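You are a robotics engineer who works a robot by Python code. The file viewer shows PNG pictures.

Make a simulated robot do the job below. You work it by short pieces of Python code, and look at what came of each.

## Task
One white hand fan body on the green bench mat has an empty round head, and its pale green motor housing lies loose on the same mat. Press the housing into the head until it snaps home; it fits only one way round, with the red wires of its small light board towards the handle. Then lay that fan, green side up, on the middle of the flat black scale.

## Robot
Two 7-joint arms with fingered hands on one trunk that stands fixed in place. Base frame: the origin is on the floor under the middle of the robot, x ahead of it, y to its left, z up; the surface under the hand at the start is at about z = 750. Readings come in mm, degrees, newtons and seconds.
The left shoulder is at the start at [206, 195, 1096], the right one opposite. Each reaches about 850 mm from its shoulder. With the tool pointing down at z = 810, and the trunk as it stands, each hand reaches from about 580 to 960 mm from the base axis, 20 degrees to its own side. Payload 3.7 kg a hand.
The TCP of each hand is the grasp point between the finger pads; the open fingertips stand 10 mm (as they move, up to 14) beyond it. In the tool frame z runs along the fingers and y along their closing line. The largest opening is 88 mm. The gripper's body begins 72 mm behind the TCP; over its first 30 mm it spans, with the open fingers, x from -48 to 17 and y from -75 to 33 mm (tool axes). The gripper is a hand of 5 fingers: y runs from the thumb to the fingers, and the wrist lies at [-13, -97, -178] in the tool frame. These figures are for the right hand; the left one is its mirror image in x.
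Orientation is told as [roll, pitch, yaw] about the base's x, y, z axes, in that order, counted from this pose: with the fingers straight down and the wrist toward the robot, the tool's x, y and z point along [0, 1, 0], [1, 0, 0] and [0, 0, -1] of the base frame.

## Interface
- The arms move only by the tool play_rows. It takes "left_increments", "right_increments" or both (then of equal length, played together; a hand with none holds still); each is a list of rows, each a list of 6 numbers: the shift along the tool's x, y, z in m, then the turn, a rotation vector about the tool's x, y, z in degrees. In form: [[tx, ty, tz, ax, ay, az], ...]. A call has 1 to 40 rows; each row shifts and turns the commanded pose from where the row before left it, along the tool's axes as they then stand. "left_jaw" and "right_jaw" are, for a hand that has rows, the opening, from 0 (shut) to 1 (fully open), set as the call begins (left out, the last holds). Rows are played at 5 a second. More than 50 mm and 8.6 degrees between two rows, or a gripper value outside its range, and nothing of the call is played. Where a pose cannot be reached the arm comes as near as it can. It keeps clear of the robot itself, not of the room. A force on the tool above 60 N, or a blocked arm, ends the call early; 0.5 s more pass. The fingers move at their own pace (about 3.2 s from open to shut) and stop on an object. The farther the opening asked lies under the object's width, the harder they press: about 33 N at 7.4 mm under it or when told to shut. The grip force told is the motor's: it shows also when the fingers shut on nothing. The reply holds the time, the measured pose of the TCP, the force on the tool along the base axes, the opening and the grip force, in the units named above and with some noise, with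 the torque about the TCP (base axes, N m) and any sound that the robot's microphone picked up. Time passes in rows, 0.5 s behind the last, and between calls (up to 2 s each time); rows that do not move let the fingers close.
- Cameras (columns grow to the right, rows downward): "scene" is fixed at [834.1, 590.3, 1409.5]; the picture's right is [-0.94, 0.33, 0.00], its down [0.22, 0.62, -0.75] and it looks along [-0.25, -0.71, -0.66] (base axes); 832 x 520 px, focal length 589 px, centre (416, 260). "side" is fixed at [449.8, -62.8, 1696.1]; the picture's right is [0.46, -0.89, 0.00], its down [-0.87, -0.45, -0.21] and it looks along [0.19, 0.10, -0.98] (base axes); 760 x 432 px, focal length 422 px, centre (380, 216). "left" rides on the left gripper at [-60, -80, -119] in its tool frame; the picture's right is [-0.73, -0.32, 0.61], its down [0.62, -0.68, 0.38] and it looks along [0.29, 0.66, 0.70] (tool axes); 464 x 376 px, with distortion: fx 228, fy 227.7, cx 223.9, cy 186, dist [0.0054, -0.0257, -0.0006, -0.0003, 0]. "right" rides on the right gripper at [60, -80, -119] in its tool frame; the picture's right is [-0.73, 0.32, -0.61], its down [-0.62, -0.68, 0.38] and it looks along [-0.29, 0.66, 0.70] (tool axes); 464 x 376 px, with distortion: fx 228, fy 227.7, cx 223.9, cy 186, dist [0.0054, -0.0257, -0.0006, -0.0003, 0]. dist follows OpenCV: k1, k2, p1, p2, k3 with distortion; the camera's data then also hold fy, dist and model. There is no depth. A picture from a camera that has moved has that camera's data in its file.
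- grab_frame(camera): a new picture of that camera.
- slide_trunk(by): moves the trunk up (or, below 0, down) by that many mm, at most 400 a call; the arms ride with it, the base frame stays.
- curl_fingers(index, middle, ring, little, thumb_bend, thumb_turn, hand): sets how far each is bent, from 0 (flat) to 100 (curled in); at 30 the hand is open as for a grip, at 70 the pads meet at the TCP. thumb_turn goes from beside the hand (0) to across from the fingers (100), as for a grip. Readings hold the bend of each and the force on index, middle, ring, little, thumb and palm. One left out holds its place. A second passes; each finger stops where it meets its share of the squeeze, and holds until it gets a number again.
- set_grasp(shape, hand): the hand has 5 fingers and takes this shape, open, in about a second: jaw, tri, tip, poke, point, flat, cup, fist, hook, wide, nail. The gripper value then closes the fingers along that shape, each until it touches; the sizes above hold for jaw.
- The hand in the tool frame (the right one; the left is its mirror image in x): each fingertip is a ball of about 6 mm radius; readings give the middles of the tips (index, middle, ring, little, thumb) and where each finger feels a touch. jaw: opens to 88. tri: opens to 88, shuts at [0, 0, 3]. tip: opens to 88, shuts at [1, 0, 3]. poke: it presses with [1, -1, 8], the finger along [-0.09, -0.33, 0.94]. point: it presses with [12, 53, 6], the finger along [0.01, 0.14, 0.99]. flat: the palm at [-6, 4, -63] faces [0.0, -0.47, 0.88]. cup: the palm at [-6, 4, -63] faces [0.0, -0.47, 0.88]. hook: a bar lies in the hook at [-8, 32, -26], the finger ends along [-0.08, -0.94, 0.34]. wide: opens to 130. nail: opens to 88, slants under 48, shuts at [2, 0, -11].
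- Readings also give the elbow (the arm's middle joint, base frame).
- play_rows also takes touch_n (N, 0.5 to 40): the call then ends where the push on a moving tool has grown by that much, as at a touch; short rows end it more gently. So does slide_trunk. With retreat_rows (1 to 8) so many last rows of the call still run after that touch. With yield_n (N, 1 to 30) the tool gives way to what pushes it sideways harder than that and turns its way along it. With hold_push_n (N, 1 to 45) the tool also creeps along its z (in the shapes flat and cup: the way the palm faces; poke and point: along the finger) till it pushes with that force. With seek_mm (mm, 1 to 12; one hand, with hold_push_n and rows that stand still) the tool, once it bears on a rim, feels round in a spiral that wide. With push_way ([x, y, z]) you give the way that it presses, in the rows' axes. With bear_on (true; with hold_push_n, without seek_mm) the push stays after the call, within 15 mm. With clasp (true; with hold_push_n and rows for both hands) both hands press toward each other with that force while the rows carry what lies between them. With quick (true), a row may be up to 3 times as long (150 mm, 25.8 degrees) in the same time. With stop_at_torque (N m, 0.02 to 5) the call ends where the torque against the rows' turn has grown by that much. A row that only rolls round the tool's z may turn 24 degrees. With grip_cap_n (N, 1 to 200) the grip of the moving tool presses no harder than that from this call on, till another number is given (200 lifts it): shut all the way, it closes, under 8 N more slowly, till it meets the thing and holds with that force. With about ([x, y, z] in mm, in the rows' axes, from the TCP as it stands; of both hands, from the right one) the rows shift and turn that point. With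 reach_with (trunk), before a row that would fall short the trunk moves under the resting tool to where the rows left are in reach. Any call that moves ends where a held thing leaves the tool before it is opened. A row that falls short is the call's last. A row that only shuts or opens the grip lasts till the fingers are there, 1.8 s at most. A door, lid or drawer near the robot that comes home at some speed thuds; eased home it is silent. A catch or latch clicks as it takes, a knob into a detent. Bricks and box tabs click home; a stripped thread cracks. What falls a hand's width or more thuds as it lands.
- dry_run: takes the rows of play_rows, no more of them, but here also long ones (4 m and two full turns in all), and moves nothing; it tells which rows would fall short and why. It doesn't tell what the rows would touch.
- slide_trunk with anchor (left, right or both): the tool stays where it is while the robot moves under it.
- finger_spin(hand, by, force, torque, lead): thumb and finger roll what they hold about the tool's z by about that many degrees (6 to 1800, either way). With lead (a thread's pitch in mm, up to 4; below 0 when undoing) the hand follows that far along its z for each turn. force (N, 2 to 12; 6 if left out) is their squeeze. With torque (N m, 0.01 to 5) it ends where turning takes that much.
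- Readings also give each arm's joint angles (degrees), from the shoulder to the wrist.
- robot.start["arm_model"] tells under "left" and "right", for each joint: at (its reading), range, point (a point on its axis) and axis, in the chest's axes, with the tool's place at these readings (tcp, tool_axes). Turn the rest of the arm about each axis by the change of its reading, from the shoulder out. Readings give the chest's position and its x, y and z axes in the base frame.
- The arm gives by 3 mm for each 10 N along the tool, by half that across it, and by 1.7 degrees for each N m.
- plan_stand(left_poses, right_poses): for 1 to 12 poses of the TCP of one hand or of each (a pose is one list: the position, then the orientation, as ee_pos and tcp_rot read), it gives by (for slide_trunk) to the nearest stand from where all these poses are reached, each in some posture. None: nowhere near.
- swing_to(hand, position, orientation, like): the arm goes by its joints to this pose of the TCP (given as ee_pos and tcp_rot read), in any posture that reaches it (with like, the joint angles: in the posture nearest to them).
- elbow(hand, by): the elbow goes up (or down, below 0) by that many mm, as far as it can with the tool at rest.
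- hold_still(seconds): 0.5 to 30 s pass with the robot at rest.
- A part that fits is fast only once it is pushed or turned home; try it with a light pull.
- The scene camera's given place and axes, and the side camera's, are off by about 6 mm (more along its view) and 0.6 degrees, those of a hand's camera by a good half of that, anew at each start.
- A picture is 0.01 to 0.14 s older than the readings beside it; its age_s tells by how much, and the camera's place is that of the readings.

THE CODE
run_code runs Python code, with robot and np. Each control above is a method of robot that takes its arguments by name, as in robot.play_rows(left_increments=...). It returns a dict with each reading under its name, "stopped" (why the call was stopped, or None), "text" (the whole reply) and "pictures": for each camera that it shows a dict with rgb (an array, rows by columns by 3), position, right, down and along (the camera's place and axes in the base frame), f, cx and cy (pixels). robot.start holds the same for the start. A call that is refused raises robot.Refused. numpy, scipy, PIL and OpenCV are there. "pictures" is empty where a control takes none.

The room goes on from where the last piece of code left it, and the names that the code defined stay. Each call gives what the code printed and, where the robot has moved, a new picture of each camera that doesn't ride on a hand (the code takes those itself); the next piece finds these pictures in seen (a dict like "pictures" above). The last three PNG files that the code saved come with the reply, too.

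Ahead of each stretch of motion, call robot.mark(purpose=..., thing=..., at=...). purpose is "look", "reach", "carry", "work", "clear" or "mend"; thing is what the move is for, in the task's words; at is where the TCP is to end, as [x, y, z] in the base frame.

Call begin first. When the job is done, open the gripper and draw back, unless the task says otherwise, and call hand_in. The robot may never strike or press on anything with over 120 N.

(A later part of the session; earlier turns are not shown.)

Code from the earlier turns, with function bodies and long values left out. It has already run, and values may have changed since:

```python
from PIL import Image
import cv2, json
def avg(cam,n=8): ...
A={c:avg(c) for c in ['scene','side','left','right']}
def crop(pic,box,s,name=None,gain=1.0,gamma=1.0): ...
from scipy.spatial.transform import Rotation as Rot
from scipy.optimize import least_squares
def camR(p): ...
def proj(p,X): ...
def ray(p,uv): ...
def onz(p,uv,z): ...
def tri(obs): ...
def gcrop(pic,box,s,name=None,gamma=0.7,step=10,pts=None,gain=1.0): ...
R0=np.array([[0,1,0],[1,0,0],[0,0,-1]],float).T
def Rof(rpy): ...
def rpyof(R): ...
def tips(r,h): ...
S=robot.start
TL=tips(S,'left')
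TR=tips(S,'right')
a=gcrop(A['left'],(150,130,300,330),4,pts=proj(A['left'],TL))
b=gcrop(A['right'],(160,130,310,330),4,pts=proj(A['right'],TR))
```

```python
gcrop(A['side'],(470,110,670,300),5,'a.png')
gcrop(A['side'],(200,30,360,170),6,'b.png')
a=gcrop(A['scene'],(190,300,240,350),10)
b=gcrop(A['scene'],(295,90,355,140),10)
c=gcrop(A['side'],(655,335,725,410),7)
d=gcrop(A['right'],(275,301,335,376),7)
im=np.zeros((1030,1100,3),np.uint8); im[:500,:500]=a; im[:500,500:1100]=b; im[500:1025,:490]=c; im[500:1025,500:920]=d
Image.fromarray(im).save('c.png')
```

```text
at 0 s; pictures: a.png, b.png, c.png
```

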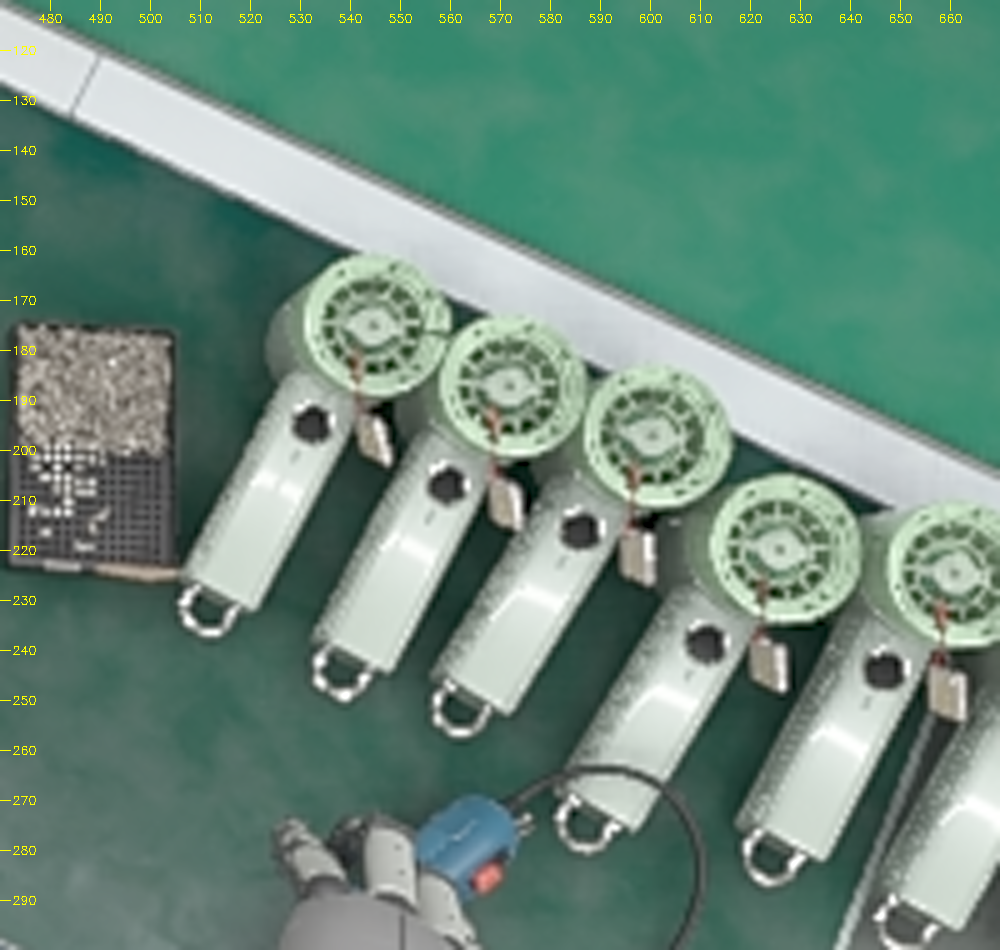

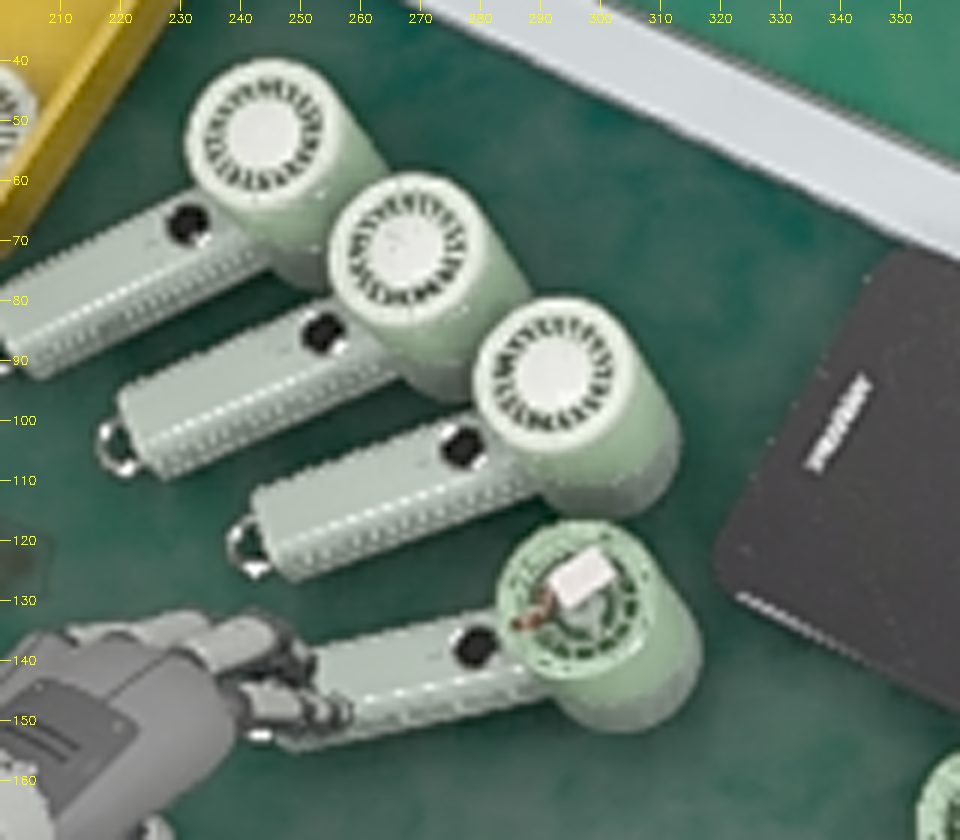

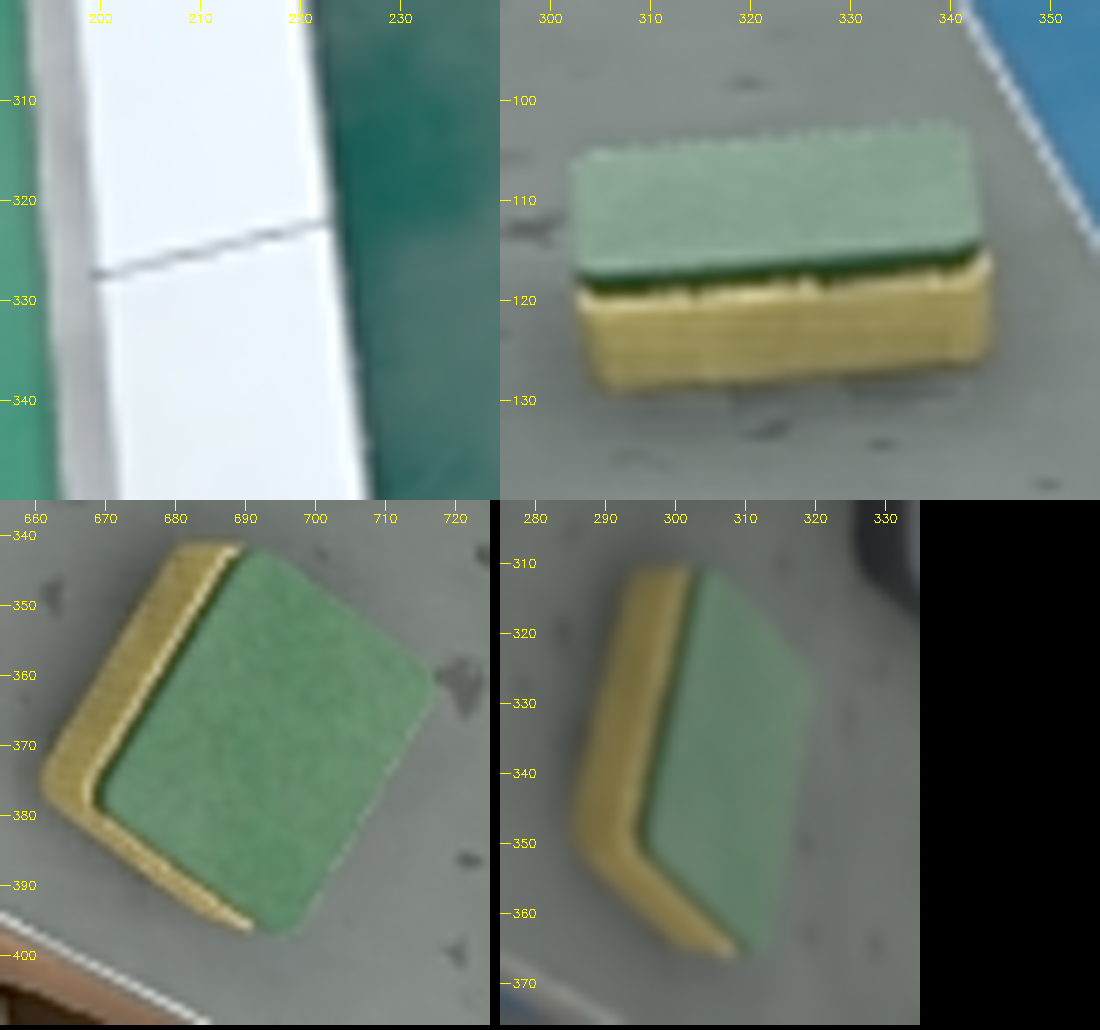

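```python
LM={
'd1':{'scene':(275.5,382),'side':(416.6,123.6),'left':(318.3,51.5),'right':(81.8,53.6)},
'd2':{'scene':(320.2,370.3),'side':(404.5,145.75),'left':(339.7,63),'right':(58.6,64.6)},
'd3':{'scene':(323.3,383.7),'side':(394.6,140.9),'left':(327.2,74.3),'right':(46.6,54.2)},
'd4':{'scene':(278.3,396.7),'side':(406.75,118.9),'left':(306.8,62.3),'right':(71.6,44.2)},
'mot':{'scene':(360+420/12,335+402/12),'left':(349.5,98.7),'side':(345+352/16,145+359/16)},
'btn':{'scene':(405+375/11,243+400/11),'side':(360+455/11,210+373/11),'right':(3.6,162.6)},
'b1':{'scene':(270,233),'right':(194,160),'side':(470+313/5,110+424/5)},
'b2':{'scene':(263.8,212.3),'right':(215.5,177.25),'side':(470+448/5,110+485/5)},
'b3':{'scene':(255,195.8),'right':(235.25,191),'side':(470+581/5,110+528/5)},
'b4':{'scene':(261.8,175.2),'right':(252,214.25),'side':(470+707/5,110+643/5)},
'bx':{'scene':(478.5,506.8),'left':(247,202.5),'side':(200+476/6,30+647/6)},
'by':{'left':(150+257/4,130+243/4),'side':(200+461/6,30+446/6)},
'm1':{'scene':(190+307/6,130+586/6),'side':(470+374/5,110+325/5),'right':(160+189/4,130+59/4)},
'm2':{'scene':(190+278/6,130+464/6),'side':(470+508/5,110+386/5),'right':(160+271/4,130+130/4)},
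's1':{'scene':(200,327.7),'side':(470+101/5,110+57/5),'right':(162,94)},
's2':{'scene':(223,322.2),'side':(470+72/5,110+120/5),'right':(154.8,99.6)},
'logo':{'scene':(230+586/6,345+932/6),'side':(310+238/8,60+324/8),'left':(220+177/6,30+600/6)},
'spg':{'scene':(322.7,109.7),'side':(655+264/7,335+241/7),'right':(275+232/7,301+260/7)},
'spot':{'scene':(360+772/12,335+605/12),'left':(366.5,132.7)},
'scr':{'scene':(350+74/6,235+471/6),'side':(330+649/7,135+414/7),'right':(329/5,20+502/5)},
'brd':{'scene':(380+349/6,420+352/6),'side':(200+582/6,30+577/6),'left':(220+147/6,30+836/6)},
}
ANCH=[('scene',TR[4],(449.7,66.5),1.2),('scene',TR[0],(391,77),1.2),('scene',TL[2],(560,374.5),1.5),('scene',TL[1],(552,366),1.5),
('side',TL[4],(224,194.5),1.0),('side',TR[4],(505.5,339.7),1.0),
('left',TL[0],(212.5,174),2),('left',TL[4],(259,302),2.5),('right',TR[0],(236,178),2),('right',TR[4],(190.5,307),2.5)]
def adj(p,x):
    q=dict(p); M=camR(p)
    q['position']=p['position']+M.T@x[:3]
    M2=Rot.from_rotvec(np.radians(x[3:6])).as_matrix().T@M
    q['right'],q['down'],q['along']=M2
    return q
VIEWS={c:(c,A[c]) for c in A}
CN=['scene','side','left','right']
def bundle(extra=None):
    names=list(LM)
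    X0=[tri([(VIEWS[c][1],uv) for c,uv in LM[n].items()])[0] for n in names]
    def res(x,verbose=False):
        cx={c:x[6*i:6*i+6] for i,c in enumerate(CN)}
        V={v:adj(p,cx[c]) for v,(c,p) in VIEWS.items()}
        X=dict(zip(names,x[24:].reshape(-1,3))); out=[]
        for c in CN:
            s=np.array([5,5,8,.6,.6,.6]) if c in('scene','side') else np.array([2.5,2.5,3,.35,.35,.35])
            out+=list(cx[c]/s)
        for n in names:
            for v,uv in LM[n].items():
                e=proj(V[v],X[n])[0]-uv; out+=list(e/(0.8 if n=='spg' else 0.35))
                if verbose and np.abs(e).max()>0.5: print(n,v,e)
        for v,Xw,uv,s in ANCH:
            e=proj(V[v],Xw)[0]-uv; out+=list(e/s)
            if verbose: print('anch',v,e)
        zs=np.array([X[n][2] for n in['btn','b1','b2','b3','b4','bx','by']]); out+=list((zs-zs.mean())/0.7)
        zs=np.array([X[n][2] for n in['d1','d2','d3','d4','logo']]); out+=list((zs-zs.mean())/0.5)
        out.append((X['spot'][2]-750)/3)
        if extra: out+=extra(X,V)
        return np.array(out)
    s=least_squares(res,np.r_[np.zeros(24),np.ravel(X0)])
    res(s.x,True)
    cx={c:s.x[6*i:6*i+6] for i,c in enumerate(CN)}
    X=dict(zip(names,s.x[24:].reshape(-1,3)))
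    cov=np.linalg.inv(s.jac.T@s.jac); sd=np.sqrt(np.diag(cov))[24:].reshape(-1,3)
    print('cost',s.cost,len(s.fun)-len(s.x))
    for c in CN: print(c,cx[c])
    for n,d in zip(names,sd): print(n,X[n],d)
    return cx,X
CX,XL=bundle()
C={c:adj(A[c],CX[c]) for c in CN}
```

```text
btn scene [-0.54  0.  ]
btn right [-0.56  0.2 ]
s2 side [-0.17 -0.66]
spg scene [ 0.56 -0.02]
spg right [-0.34 -0.6 ]
anch scene [ 0.07 -0.37]
anch scene [-0.26 -0.57]
anch scene [1.41 0.28]
anch scene [ 1.94 -0.11]
anch side [ 0.79 -0.6 ]
anch side [ 0.04 -1.28]
anch left [ 0.1  -0.12]
anch left [ 0.02 -1.38]
anch right [-0.05  2.62]
anch right [-0.87  0.12]
cost 30.043244605728532 100
scene [ 1.53 -2.07  3.26  0.78 -0.66 -0.05]
side [ 0.6  -1.   -3.48 -0.67  0.06 -0.01]
left [ 0.71  1.39  1.35 -0.32  0.03  0.17]
right [-0.89 -0.54 -1.86  0.27  0.1   0.02]
d1 [854.13  49.88 767.85] [1.44 1.06 1.39]
d2 [792.57  49.59 767.18] [1.29 0.99 1.35]
d3 [792.89  74.97 767.5 ] [1.29 0.98 1.35]
d4 [854.5   75.5  767.69] [1.45 1.05 1.4 ]
mot [698.93  98.33 789.8 ] [1.07 0.88 1.26]
btn [581.4  -49.53 788.36] [0.96 0.86 1.19]
b1 [ 814.07 -257.83  787.92] [1.49 1.34 1.33]
b2 [ 816.03 -321.83  788.43] [1.56 1.51 1.35]
b3 [ 824.66 -381.95  788.18] [1.65 1.7  1.38]
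b4 [ 802.7  -449.72  788.19] [1.68 1.92 1.4 ]
bx [669.53 309.88 788.37] [1.09 1.   1.24]
by [738.31 356.19 788.25] [1.55 1.35 1.41]
m1 [ 858.81 -259.75  808.9 ] [1.54 1.37 1.45]
m2 [ 860.44 -323.26  808.92] [1.62 1.54 1.51]
s1 [ 947.84 -102.84  753.47] [1.74 1.31 1.62]
s2 [ 913.41 -103.06  753.45] [1.65 1.26 1.57]
logo [822.92 237.99 767.56] [1.42 1.04 1.41]
spg [ 627.03 -702.07  782.44] [2.   4.43 3.31]
spot [661.03 109.16 750.59] [1.1  0.97 1.37]
scr [708.5  -39.41 764.43] [1.17 0.94 1.31]
brd [705.06 278.24 814.47] [1.1  0.94 1.24]
at 0 s; pictures: none, as the robot has not moved
```

```python
from scipy.ndimage import map_coordinates, gaussian_filter1d
def samp(p,uv,ch=None):
    g=p['rgb'].astype(float); g=g.mean(2) if ch is None else g@np.array(ch)
    return map_coordinates(g,[uv[:,1]-0.5,uv[:,0]-0.5],order=3,mode='nearest')
def circ(c,r,th,slope=0,phi=0):
    th=np.radians(th)
    return np.stack([c[0]+r*np.cos(th),c[1]+r*np.sin(th),c[2]+slope*r*np.cos(th-np.radians(phi))],1)
def ortho(p,c,z,half=50,s=8,slope=0,phi=0,gamma=0.8):
    # picture: up = +x, left = +y
    n=int(2*half*s); g=(np.arange(n)+.5)/s-half
    YY,XX=np.meshgrid(-g,-g)
    Z=z+slope*(XX*np.cos(np.radians(phi))+YY*np.sin(np.radians(phi)))
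    uv=proj(p,np.stack([XX.ravel()+c[0],YY.ravel()+c[1],Z.ravel()],1)).astype(np.float32)-0.5
    a=cv2.remap(p['rgb'].astype(np.float32),uv[:,0].reshape(n,n),uv[:,1].reshape(n,n),cv2.INTER_CUBIC)
    return (255*np.clip(a/255,0,1)**gamma).astype(np.uint8)
def edgepts(p,f,ths,w=2.5,mode='fall',minstr=8):
    uv=proj(p,f(ths)); t=proj(p,f(ths+1))-proj(p,f(ths-1)); t/=np.linalg.norm(t,axis=1)[:,None]
    n=np.stack([t[:,1],-t[:,0]],1); cc=proj(p,f(np.arange(0,360,30.))).mean(0)
    n*=np.sign(((uv-cc)*n).sum(1))[:,None]
    d=np.arange(-w,w+.01,0.05); out=[]
    H,W=p['rgb'].shape[:2]
    allp=(uv[:,None,:]+d[None,:,None]*n[:,None,:]); G=samp(p,allp.reshape(-1,2)).reshape(len(ths),-1)
    for i in range(len(ths)):
        if not(2<uv[i,0]<W-2 and 2<uv[i,1]<H-2): continue
        g=G[i]
        sc=-np.gradient(g,d) if mode=='fall' else (np.gradient(g,d) if mode=='rise' else g)
        k=np.argmax(sc)
        if 0<k<len(d)-1 and sc[k]>minstr: out.append((ths[i],uv[i]+d[k]*n[i],n[i]))
    return out
def fitcurve(model,x0,views,mode='fall',it=4,w=2.5,prior=None):
    x=np.array(x0,float)
    for k in range(it):
        E=[(p,edgepts(p,lambda t:model(x,t),np.array(ths,float),w if k<2 else 1.5,mode)) for p,ths in views]
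        E=[(p,e) for p,e in E if len(e)]
        def res(y):
            o=[((proj(p,model(y,np.array([a[0] for a in e])))-np.array([a[1] for a in e]))*np.array([a[2] for a in e])).sum(1) for p,e in E]
            if prior: o.append(np.array(prior(y)))
            return np.concatenate(o)
        s=least_squares(res,x,loss='soft_l1',f_scale=0.3); x=s.x
    print('fit',x,'rms',np.std(s.fun).round(2),[len(e) for p,e in E])
    return x
mH=lambda x,t:circ(x[:3],x[3],t)
xh=fitcurve(mH,[699,98.3,793,30],[(C['scene'],np.arange(0,360,6)),(C['side'],np.arange(0,360,6)),(C['left'],np.arange(0,360,6)),(C['right'],np.arange(0,360,6))])
mR=lambda x,t:circ(x[:3],x[3],t,x[4],x[5])
print(onz(C['side'],(360+238/11,210+255/11),752), onz(C['scene'],(405+462/11,243+808/11),752))
xr=fitcurve(mR,[586,-5,783,29,0.25,-96],[(C['scene'],np.arange(0,360,6)),(C['side'],np.arange(-60,230,6))],mode='ridge',w=3,it=6)
th=np.arange(0,360,5.)
gcrop(C['scene'],(360,335,440,415),12,'a.png',pts=[proj(C['scene'],mH(xh,th)),proj(C['scene'],circ([*xh[:2],750.5],28,th))])
gcrop(C['scene'],(405,243,485,338),11,'b.png',pts=[proj(C['scene'],mR(xr,th)),proj(C['scene'],circ([*xr[:2],750.5],30,th))])
gcrop(C['side'],(360,210,450,280),11,'c.png',pts=[proj(C['side'],mR(xr,th))])
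```

```text
fit [698.85  98.51 795.03  31.2 ] rms 0.23 [59, 60, 60, 16]
[587.05   2.73 752.  ] [584.32  -2.54 752.  ]
fit [585.74  -1.71 786.35  29.97   0.3  -91.68] rms 0.23 [60, 49]
at 0 s; pictures: a.png, b.png, c.png
```

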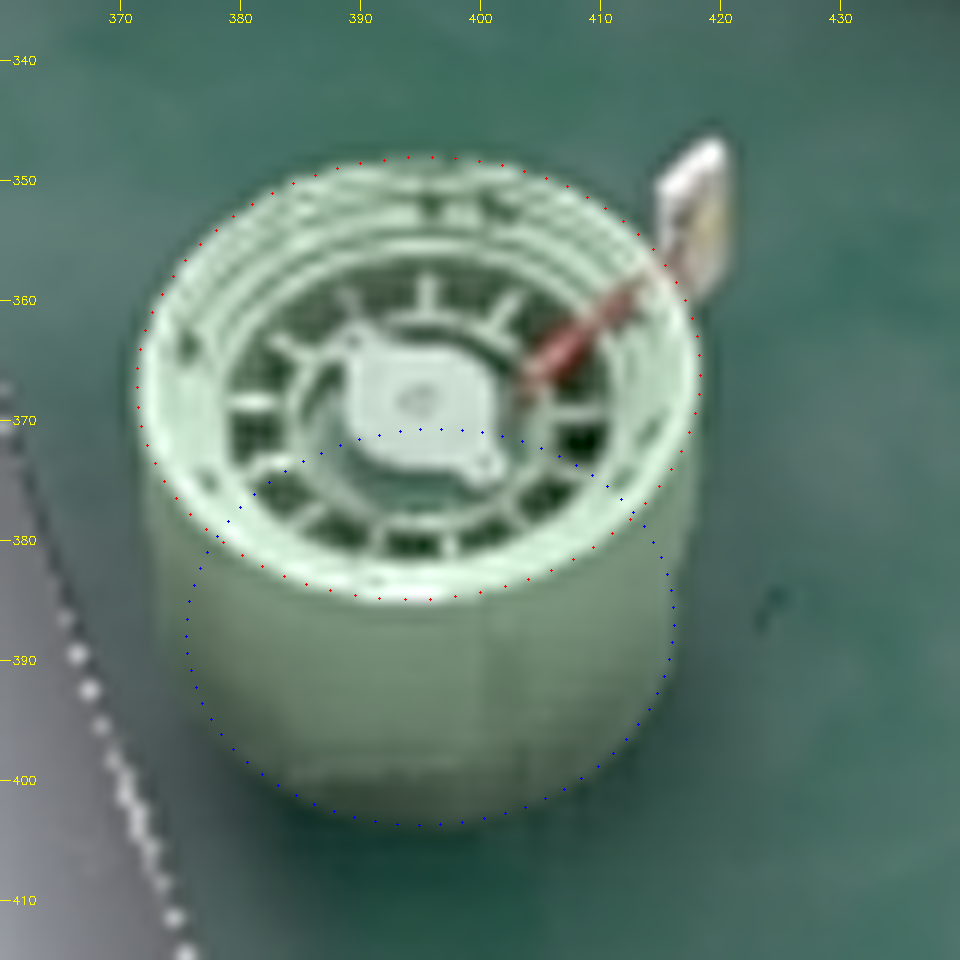

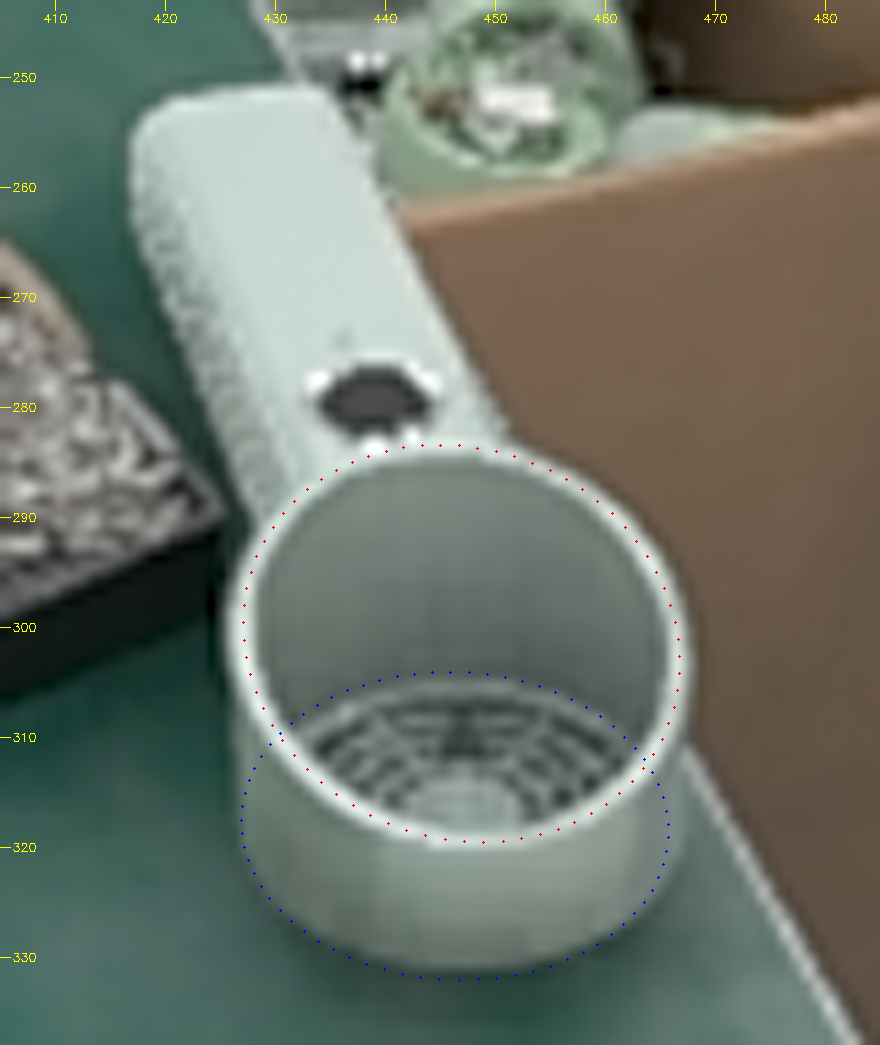

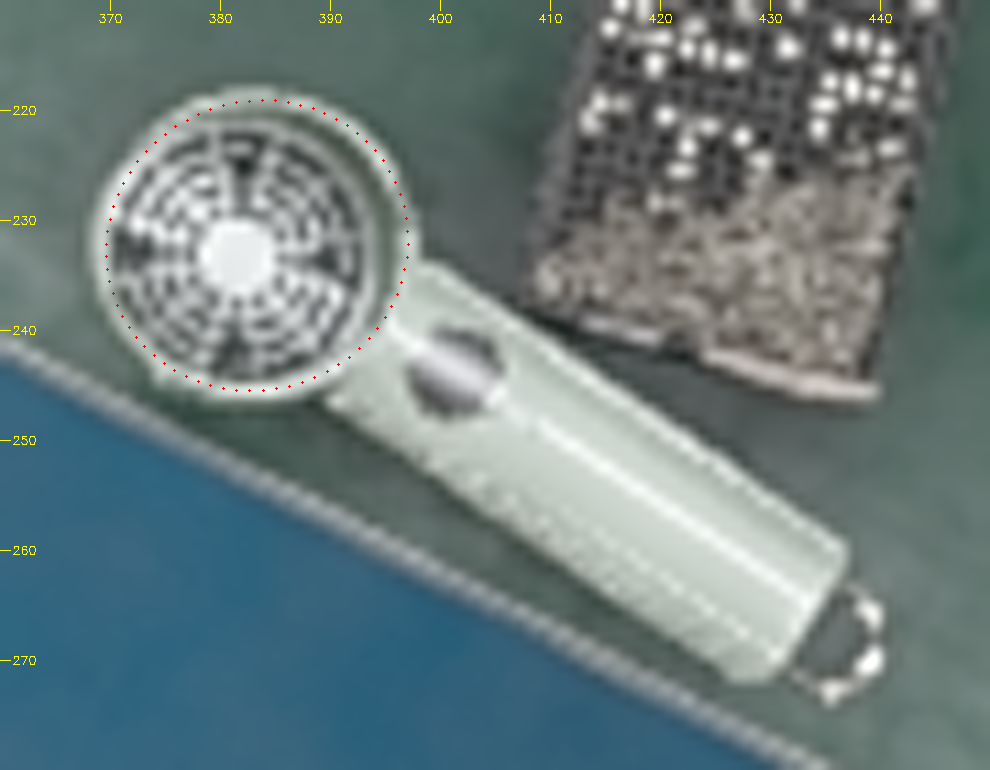

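```python
print('btn',tri([(C[c],uv) for c,uv in LM['btn'].items()]))
print('grill',tri([(C['side'],(360+238/11,210+255/11)),(C['scene'],(405+462/11,243+808/11))]))
print('ring tip',tri([(C['side'],(360+868/11,210+665/11)),(C['right'],(306/5,20+1000/5))]))
print('ring tip fan1',tri([(C['side'],(470+197/5,110+629/5)),(C['right'],(832/5,20+878/5))]))
ims=[ortho(C[c],(582,-60),z,100,3) for c in ['side','right','scene'] for z in [772]]
Image.fromarray(np.hstack(ims)).save('a.png')
ims=[ortho(C[c],xh[:2],791,65,4) for c in ['side','left','scene']]
ims2=[ortho(C[c],XL['m1'][:2],810,65,4) for c in ['side','right','scene']]
Image.fromarray(np.vstack([np.hstack(ims),np.hstack(ims2)])).save('b.png')
gcrop(C['right'],(0,120,90,240),9,'c.png',pts=proj(C['right'],mR(xr,th)))
```

```text
btn (array([581.1 , -49.19, 788.55]), [array([-0.3,  0. ]), array([ 0.3, -0.1]), array([-1. ,  0.1])])
grill (array([586.31,   2.33, 757.41]), [array([ 0., -0.]), array([0., 0.])])
ring tip (array([ 570.44, -148.83,  757.51]), [array([-0.1,  0.1]), array([ 0.3, -0.1])])
ring tip fan1 (array([ 713.52, -255.95,  760.42]), [array([0.2, 0.1]), array([-0.2, -0.1])])
at 0 s; pictures: a.png, b.png, c.png
```

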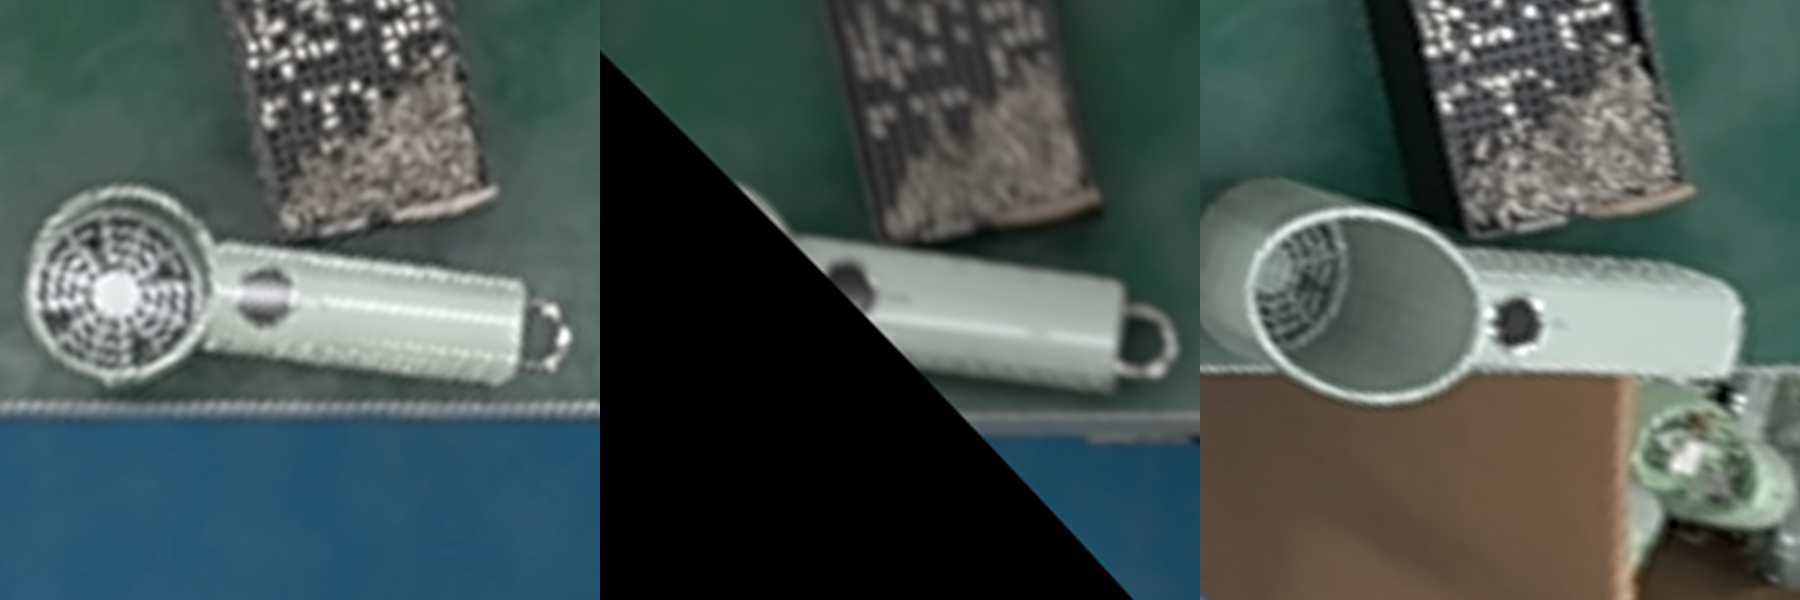

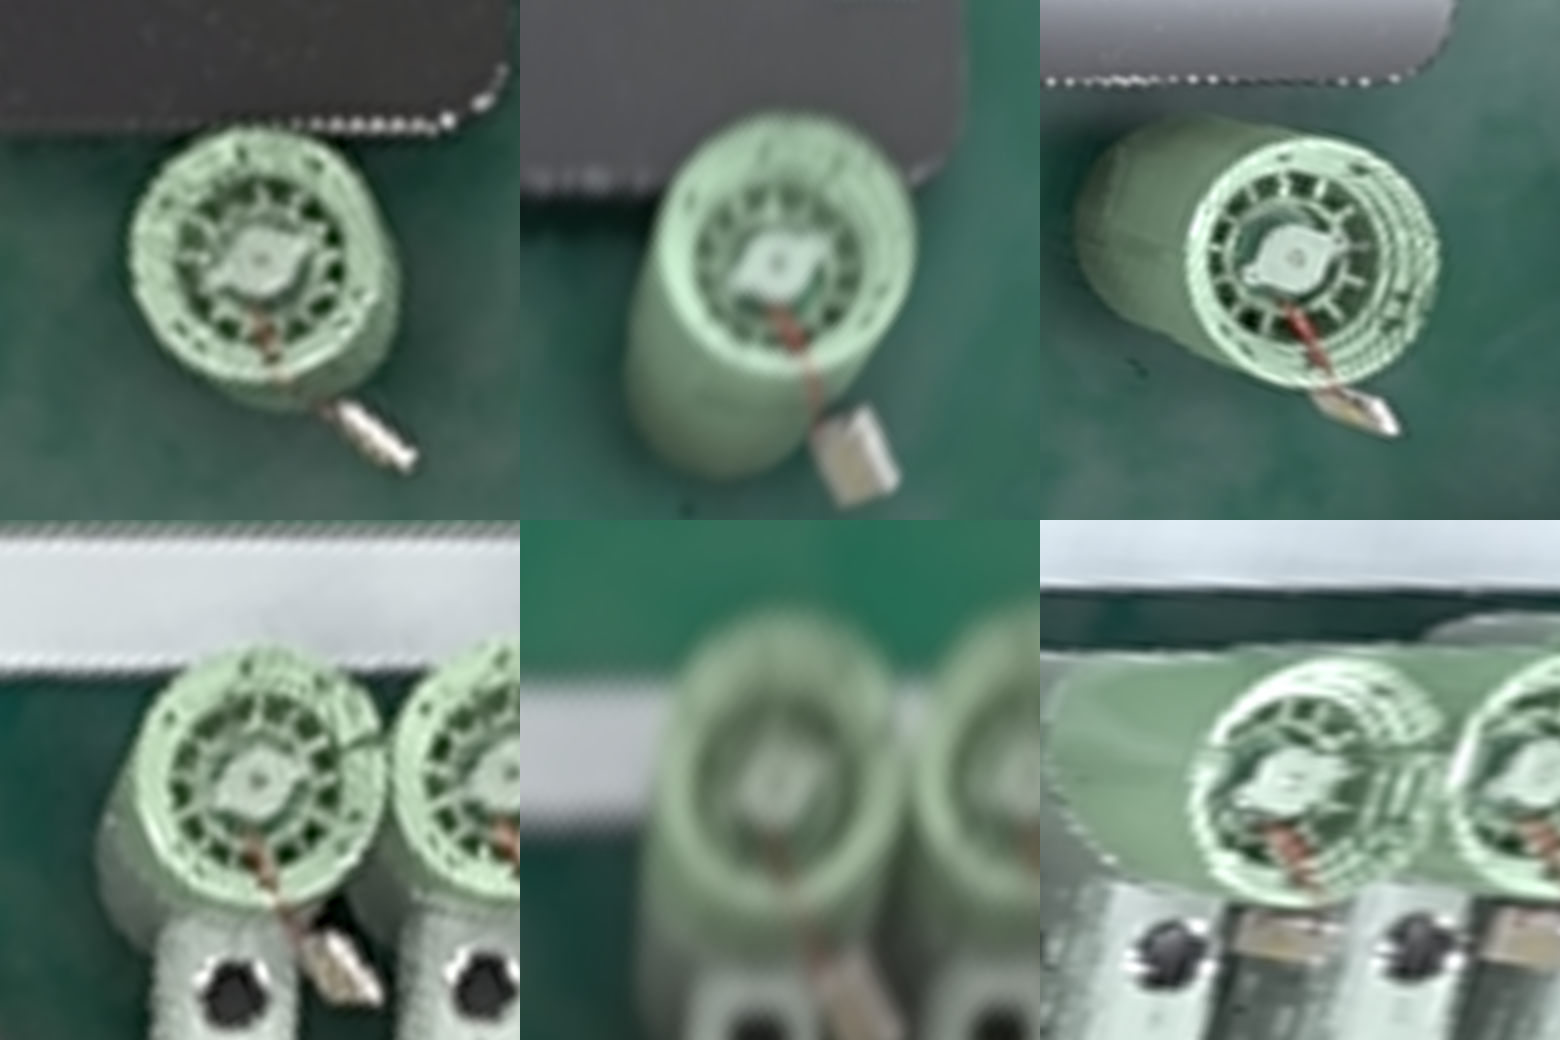

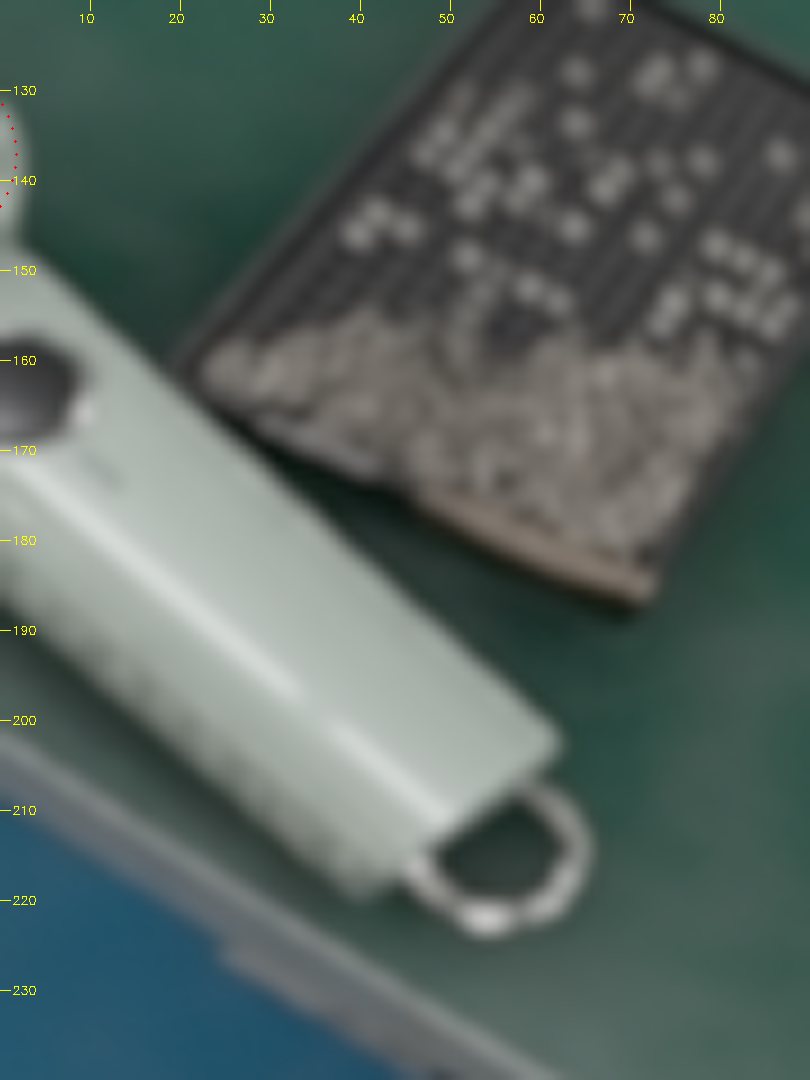

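```python
def circ3(c,r,th,tx,ty,slope=0,phi=0,dz=0):
    # axis leans by tx deg toward +x and ty deg toward +y
    Rm=Rot.from_rotvec(np.radians([-ty,tx,0])).as_matrix()
    return np.asarray(c)+circ([0,0,dz],r,th,slope,phi)@Rm.T
mT=lambda x,t:circ3(x[:3],x[3],t,x[4],x[5])
full=np.arange(0,360,6.)
print('loose'); xh2=fitcurve(mT,[*xh,0,0],[(C[c],full) for c in CN])
print(tri([(C['scene'],(380+385/6,420+328/6)),(C['side'],(200+575/6,30+600/6)),(C['left'],(220+173/6,30+850/6))]))
print('example'); xe=fitcurve(mT,[701,278,814,31,0,0],[(C[c],full) for c in ['scene','side','left']])
print('fan1'); x1=fitcurve(mT,[858.5,-259.7,814,31,0,0],[(C[c],np.arange(-40,200,6.)) for c in ['scene','side','right']])
gcrop(C['scene'],(400,435,520,520),9,'a.png',pts=[proj(C['scene'],mT(xe,th))])
gcrop(C['left'],(215,140,305,275),8,'b.png',pts=[proj(C['left'],mT(xe,th)),proj(C['left'],circ3(xe[:3],31,th,xe[4],xe[5],dz=-61))])
gcrop(C['scene'],(210,200,340,275),10,'c.png',pts=[proj(C['scene'],mT(x1,th)),proj(C['scene'],circ3(x1[:3],31,th,x1[4],x1[5],dz=-61))])
```

```text
loose
fit [698.87  98.48 794.99  31.15  -0.88   0.12] rms 0.22 [59, 60, 60, 17]
(array([696.68, 275.34, 813.19]), [array([ 0.1, -0.1]), array([0.3, 0.1]), array([-0.4,  0.3])])
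example
fit [696.64 275.09 814.39  31.05  -5.26   4.72] rms 0.29 [60, 55, 57]
fan1
fit [ 858.15 -259.07  813.78   31.08   -8.67   -0.08] rms 0.3 [39, 30, 34]
at 0 s; pictures: a.png, b.png, c.png
```

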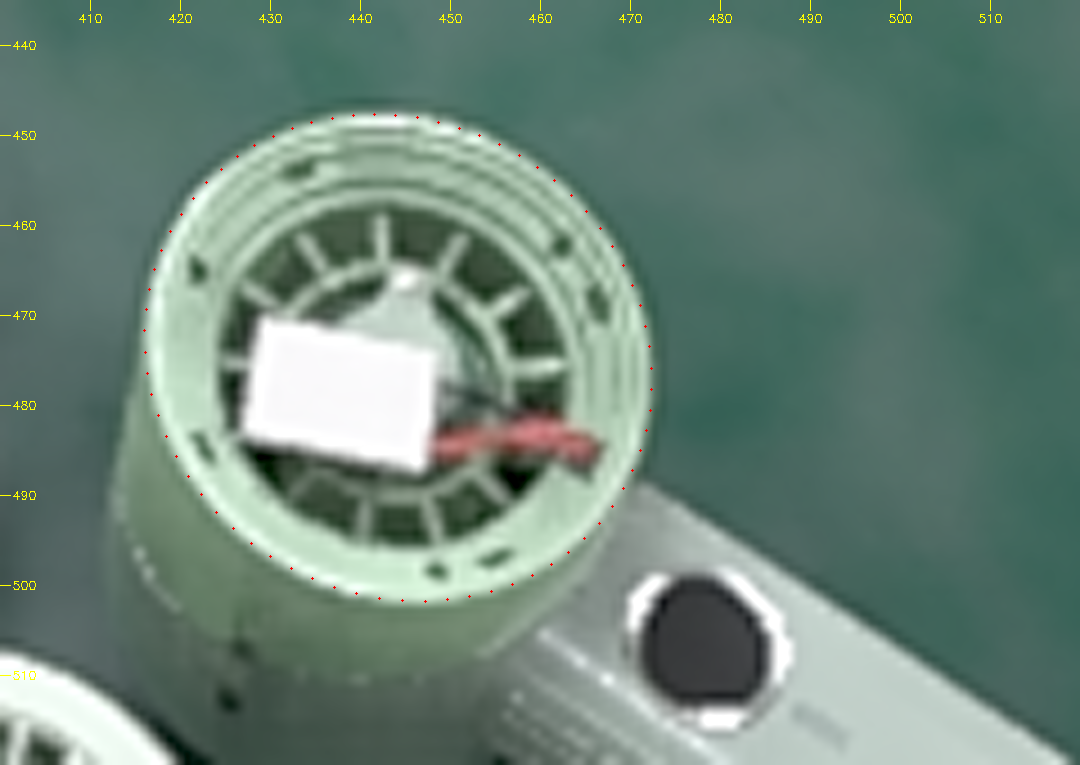

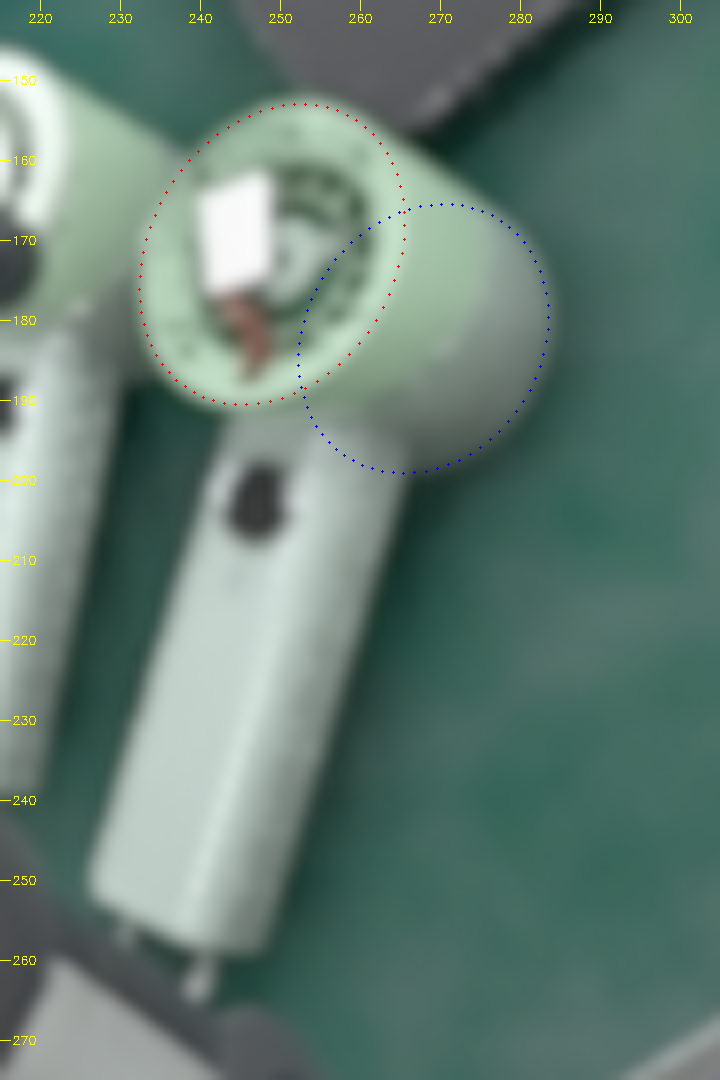

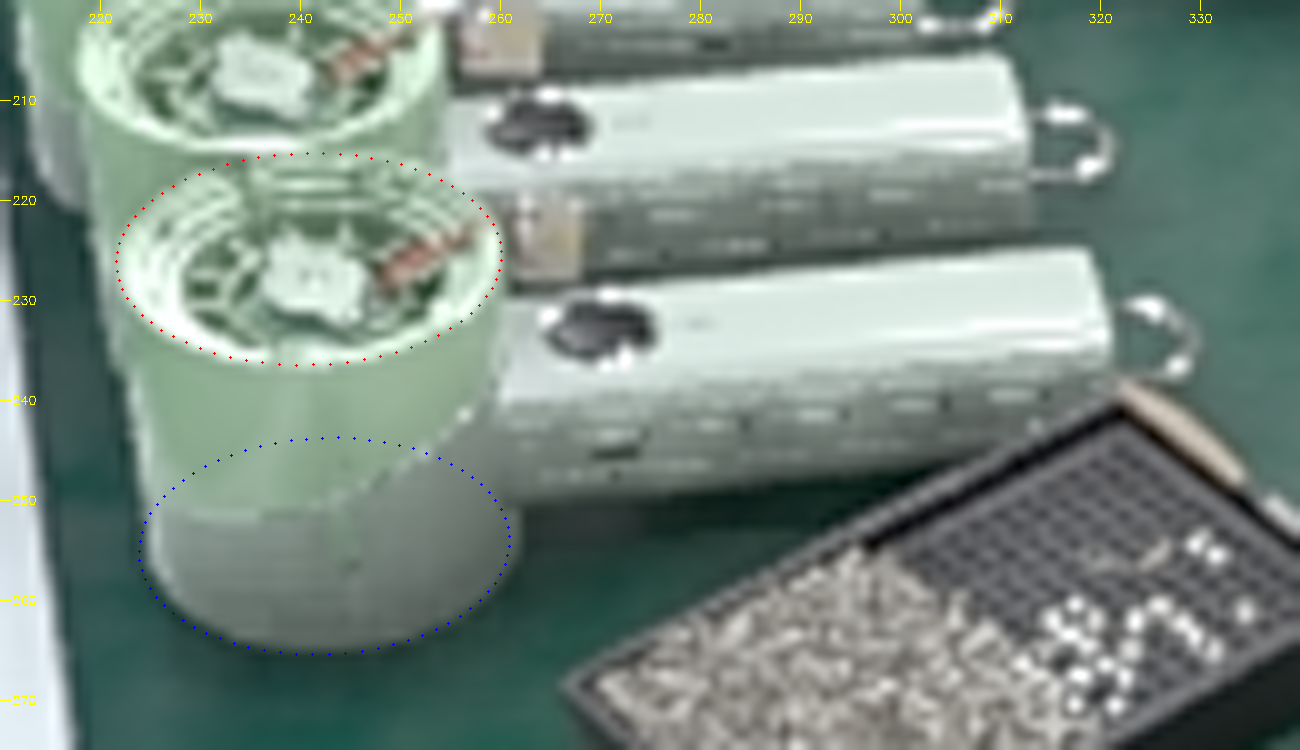

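```python
def tiltR(tx,ty): return Rot.from_rotvec(np.radians([-ty,tx,0])).as_matrix()
def onplane(p,uv,c,Rm,dz):
    d=Rm.T@ray(p,uv); o=Rm.T@(p['position']-c); return o+d*(dz-o[2])/d[2]
def pol(v): return round(float(np.hypot(v[0],v[1])),1),round(float(np.degrees(np.arctan2(v[1],v[0]))%360),1)
he=pol(XL['bx']-xe[:3]); print('example handle',he)
for dz in(-2.5,-3.5):
    a=sorted([pol(onplane(C['scene'],(400+u/9,435+v/9),xe[:3],tiltR(*xe[4:]),dz))[::-1] for u,v in [(299,169),(198,270),(204,447),(436,571),(496,559),(561,245),(597,304)]])
    print('ex',sorted([(round((t-he[1])%360,1),r) for t,r in a]))
    b=sorted([pol(onplane(C['scene'],(360+u/12,335+v/12),xh[:3],np.eye(3),dz))[::-1] for u,v in [(431,208),(497,210),(188,346),(208,483),(651,432),(625,478),(375,582)]])
    print('lo',sorted([(round((t-180)%360,1),r) for t,r in b]))
def spokes(p,c,tx,ty,dz=-6,mask=None):
    t=np.arange(0,360,1.); g=np.mean([samp(p,proj(p,circ3(c,r,t,tx,ty,dz=dz)),[0,1,0]) for r in(17,18,19)],0)
    m=np.ones(360,bool) if mask is None else mask(t)
    z=((g[m]-g[m].mean())*np.exp(1j*np.radians(12*t[m]))).mean()
    return round(np.degrees(np.angle(z))/12%30,1),round(abs(z),1)
for dz in(-5,-6,-7):
    print(dz,'loose',[spokes(C[c],xh[:3],0,0,dz) for c in['scene','side','left']],'ex',[spokes(C[c],xe[:3],*xe[4:],dz) for c in['scene','side']],'f1',[spokes(C[c],x1[:3],*x1[4:],dz) for c in['scene','side']])
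print('fan1 handle',pol(XL['b1']-x1[:3]),pol(np.array([713.52,-255.95,0])-x1[:3]))
print('target handle',pol(np.array([581.1,-49.19,0])-xr[:3]),pol(np.array([570.44,-148.83,0])-xr[:3]))
a=ortho(C['side'],(823,150),767.5,130,3.5); b=ortho(C['scene'],(823,150),767.5,130,3.5)
Image.fromarray(np.hstack([a,b])).save('a.png')
```

```text
example handle (44.1, 127.9)
ex [(51.9, 26.7), (70.4, 26.7), (148.3, 26.9), (190.5, 26.2), (241.1, 26.6), (311.9, 26.5), (328.0, 26.8)]
lo [(53.4, 26.7), (69.7, 25.8), (148.6, 26.6), (191.6, 26.4), (242.6, 27.3), (311.7, 26.3), (326.8, 26.6)]
ex [(52.8, 27.1), (71.0, 27.1), (147.6, 27.3), (189.3, 26.3), (240.3, 26.3), (312.4, 26.0), (328.8, 26.4)]
lo [(54.0, 27.5), (69.9, 26.6), (146.9, 26.9), (190.0, 26.1), (242.3, 26.5), (313.2, 25.9), (328.5, 26.4)]
-5 loose [(np.float64(9.2), np.float64(13.8)), (np.float64(29.1), np.float64(6.8)), (np.float64(2.6), np.float64(5.0))] ex [(np.float64(13.9), np.float64(12.7)), (np.float64(2.8), np.float64(3.2))] f1 [(np.float64(9.7), np.float64(1.3)), (np.float64(0.3), np.float64(7.8))]
-6 loose [(np.float64(8.6), np.float64(15.4)), (np.float64(0.3), np.float64(5.0)), (np.float64(2.5), np.float64(5.7))] ex [(np.float64(14.1), np.float64(10.2)), (np.float64(4.3), np.float64(2.2))] f1 [(np.float64(7.3), np.float64(9.3)), (np.float64(0.3), np.float64(5.7))]
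-7 loose [(np.float64(8.2), np.float64(12.8)), (np.float64(2.7), np.float64(3.7)), (np.float64(2.4), np.float64(4.7))] ex [(np.float64(14.5), np.float64(6.9)), (np.float64(8.3), np.float64(1.7))] f1 [(np.float64(6.2), np.float64(12.6)), (np.float64(0.2), np.float64(3.4))]
fan1 handle (44.1, 178.4) (144.7, 178.8)
target handle (47.7, 264.4) (147.9, 264.1)
at 0 s; pictures: a.png
```

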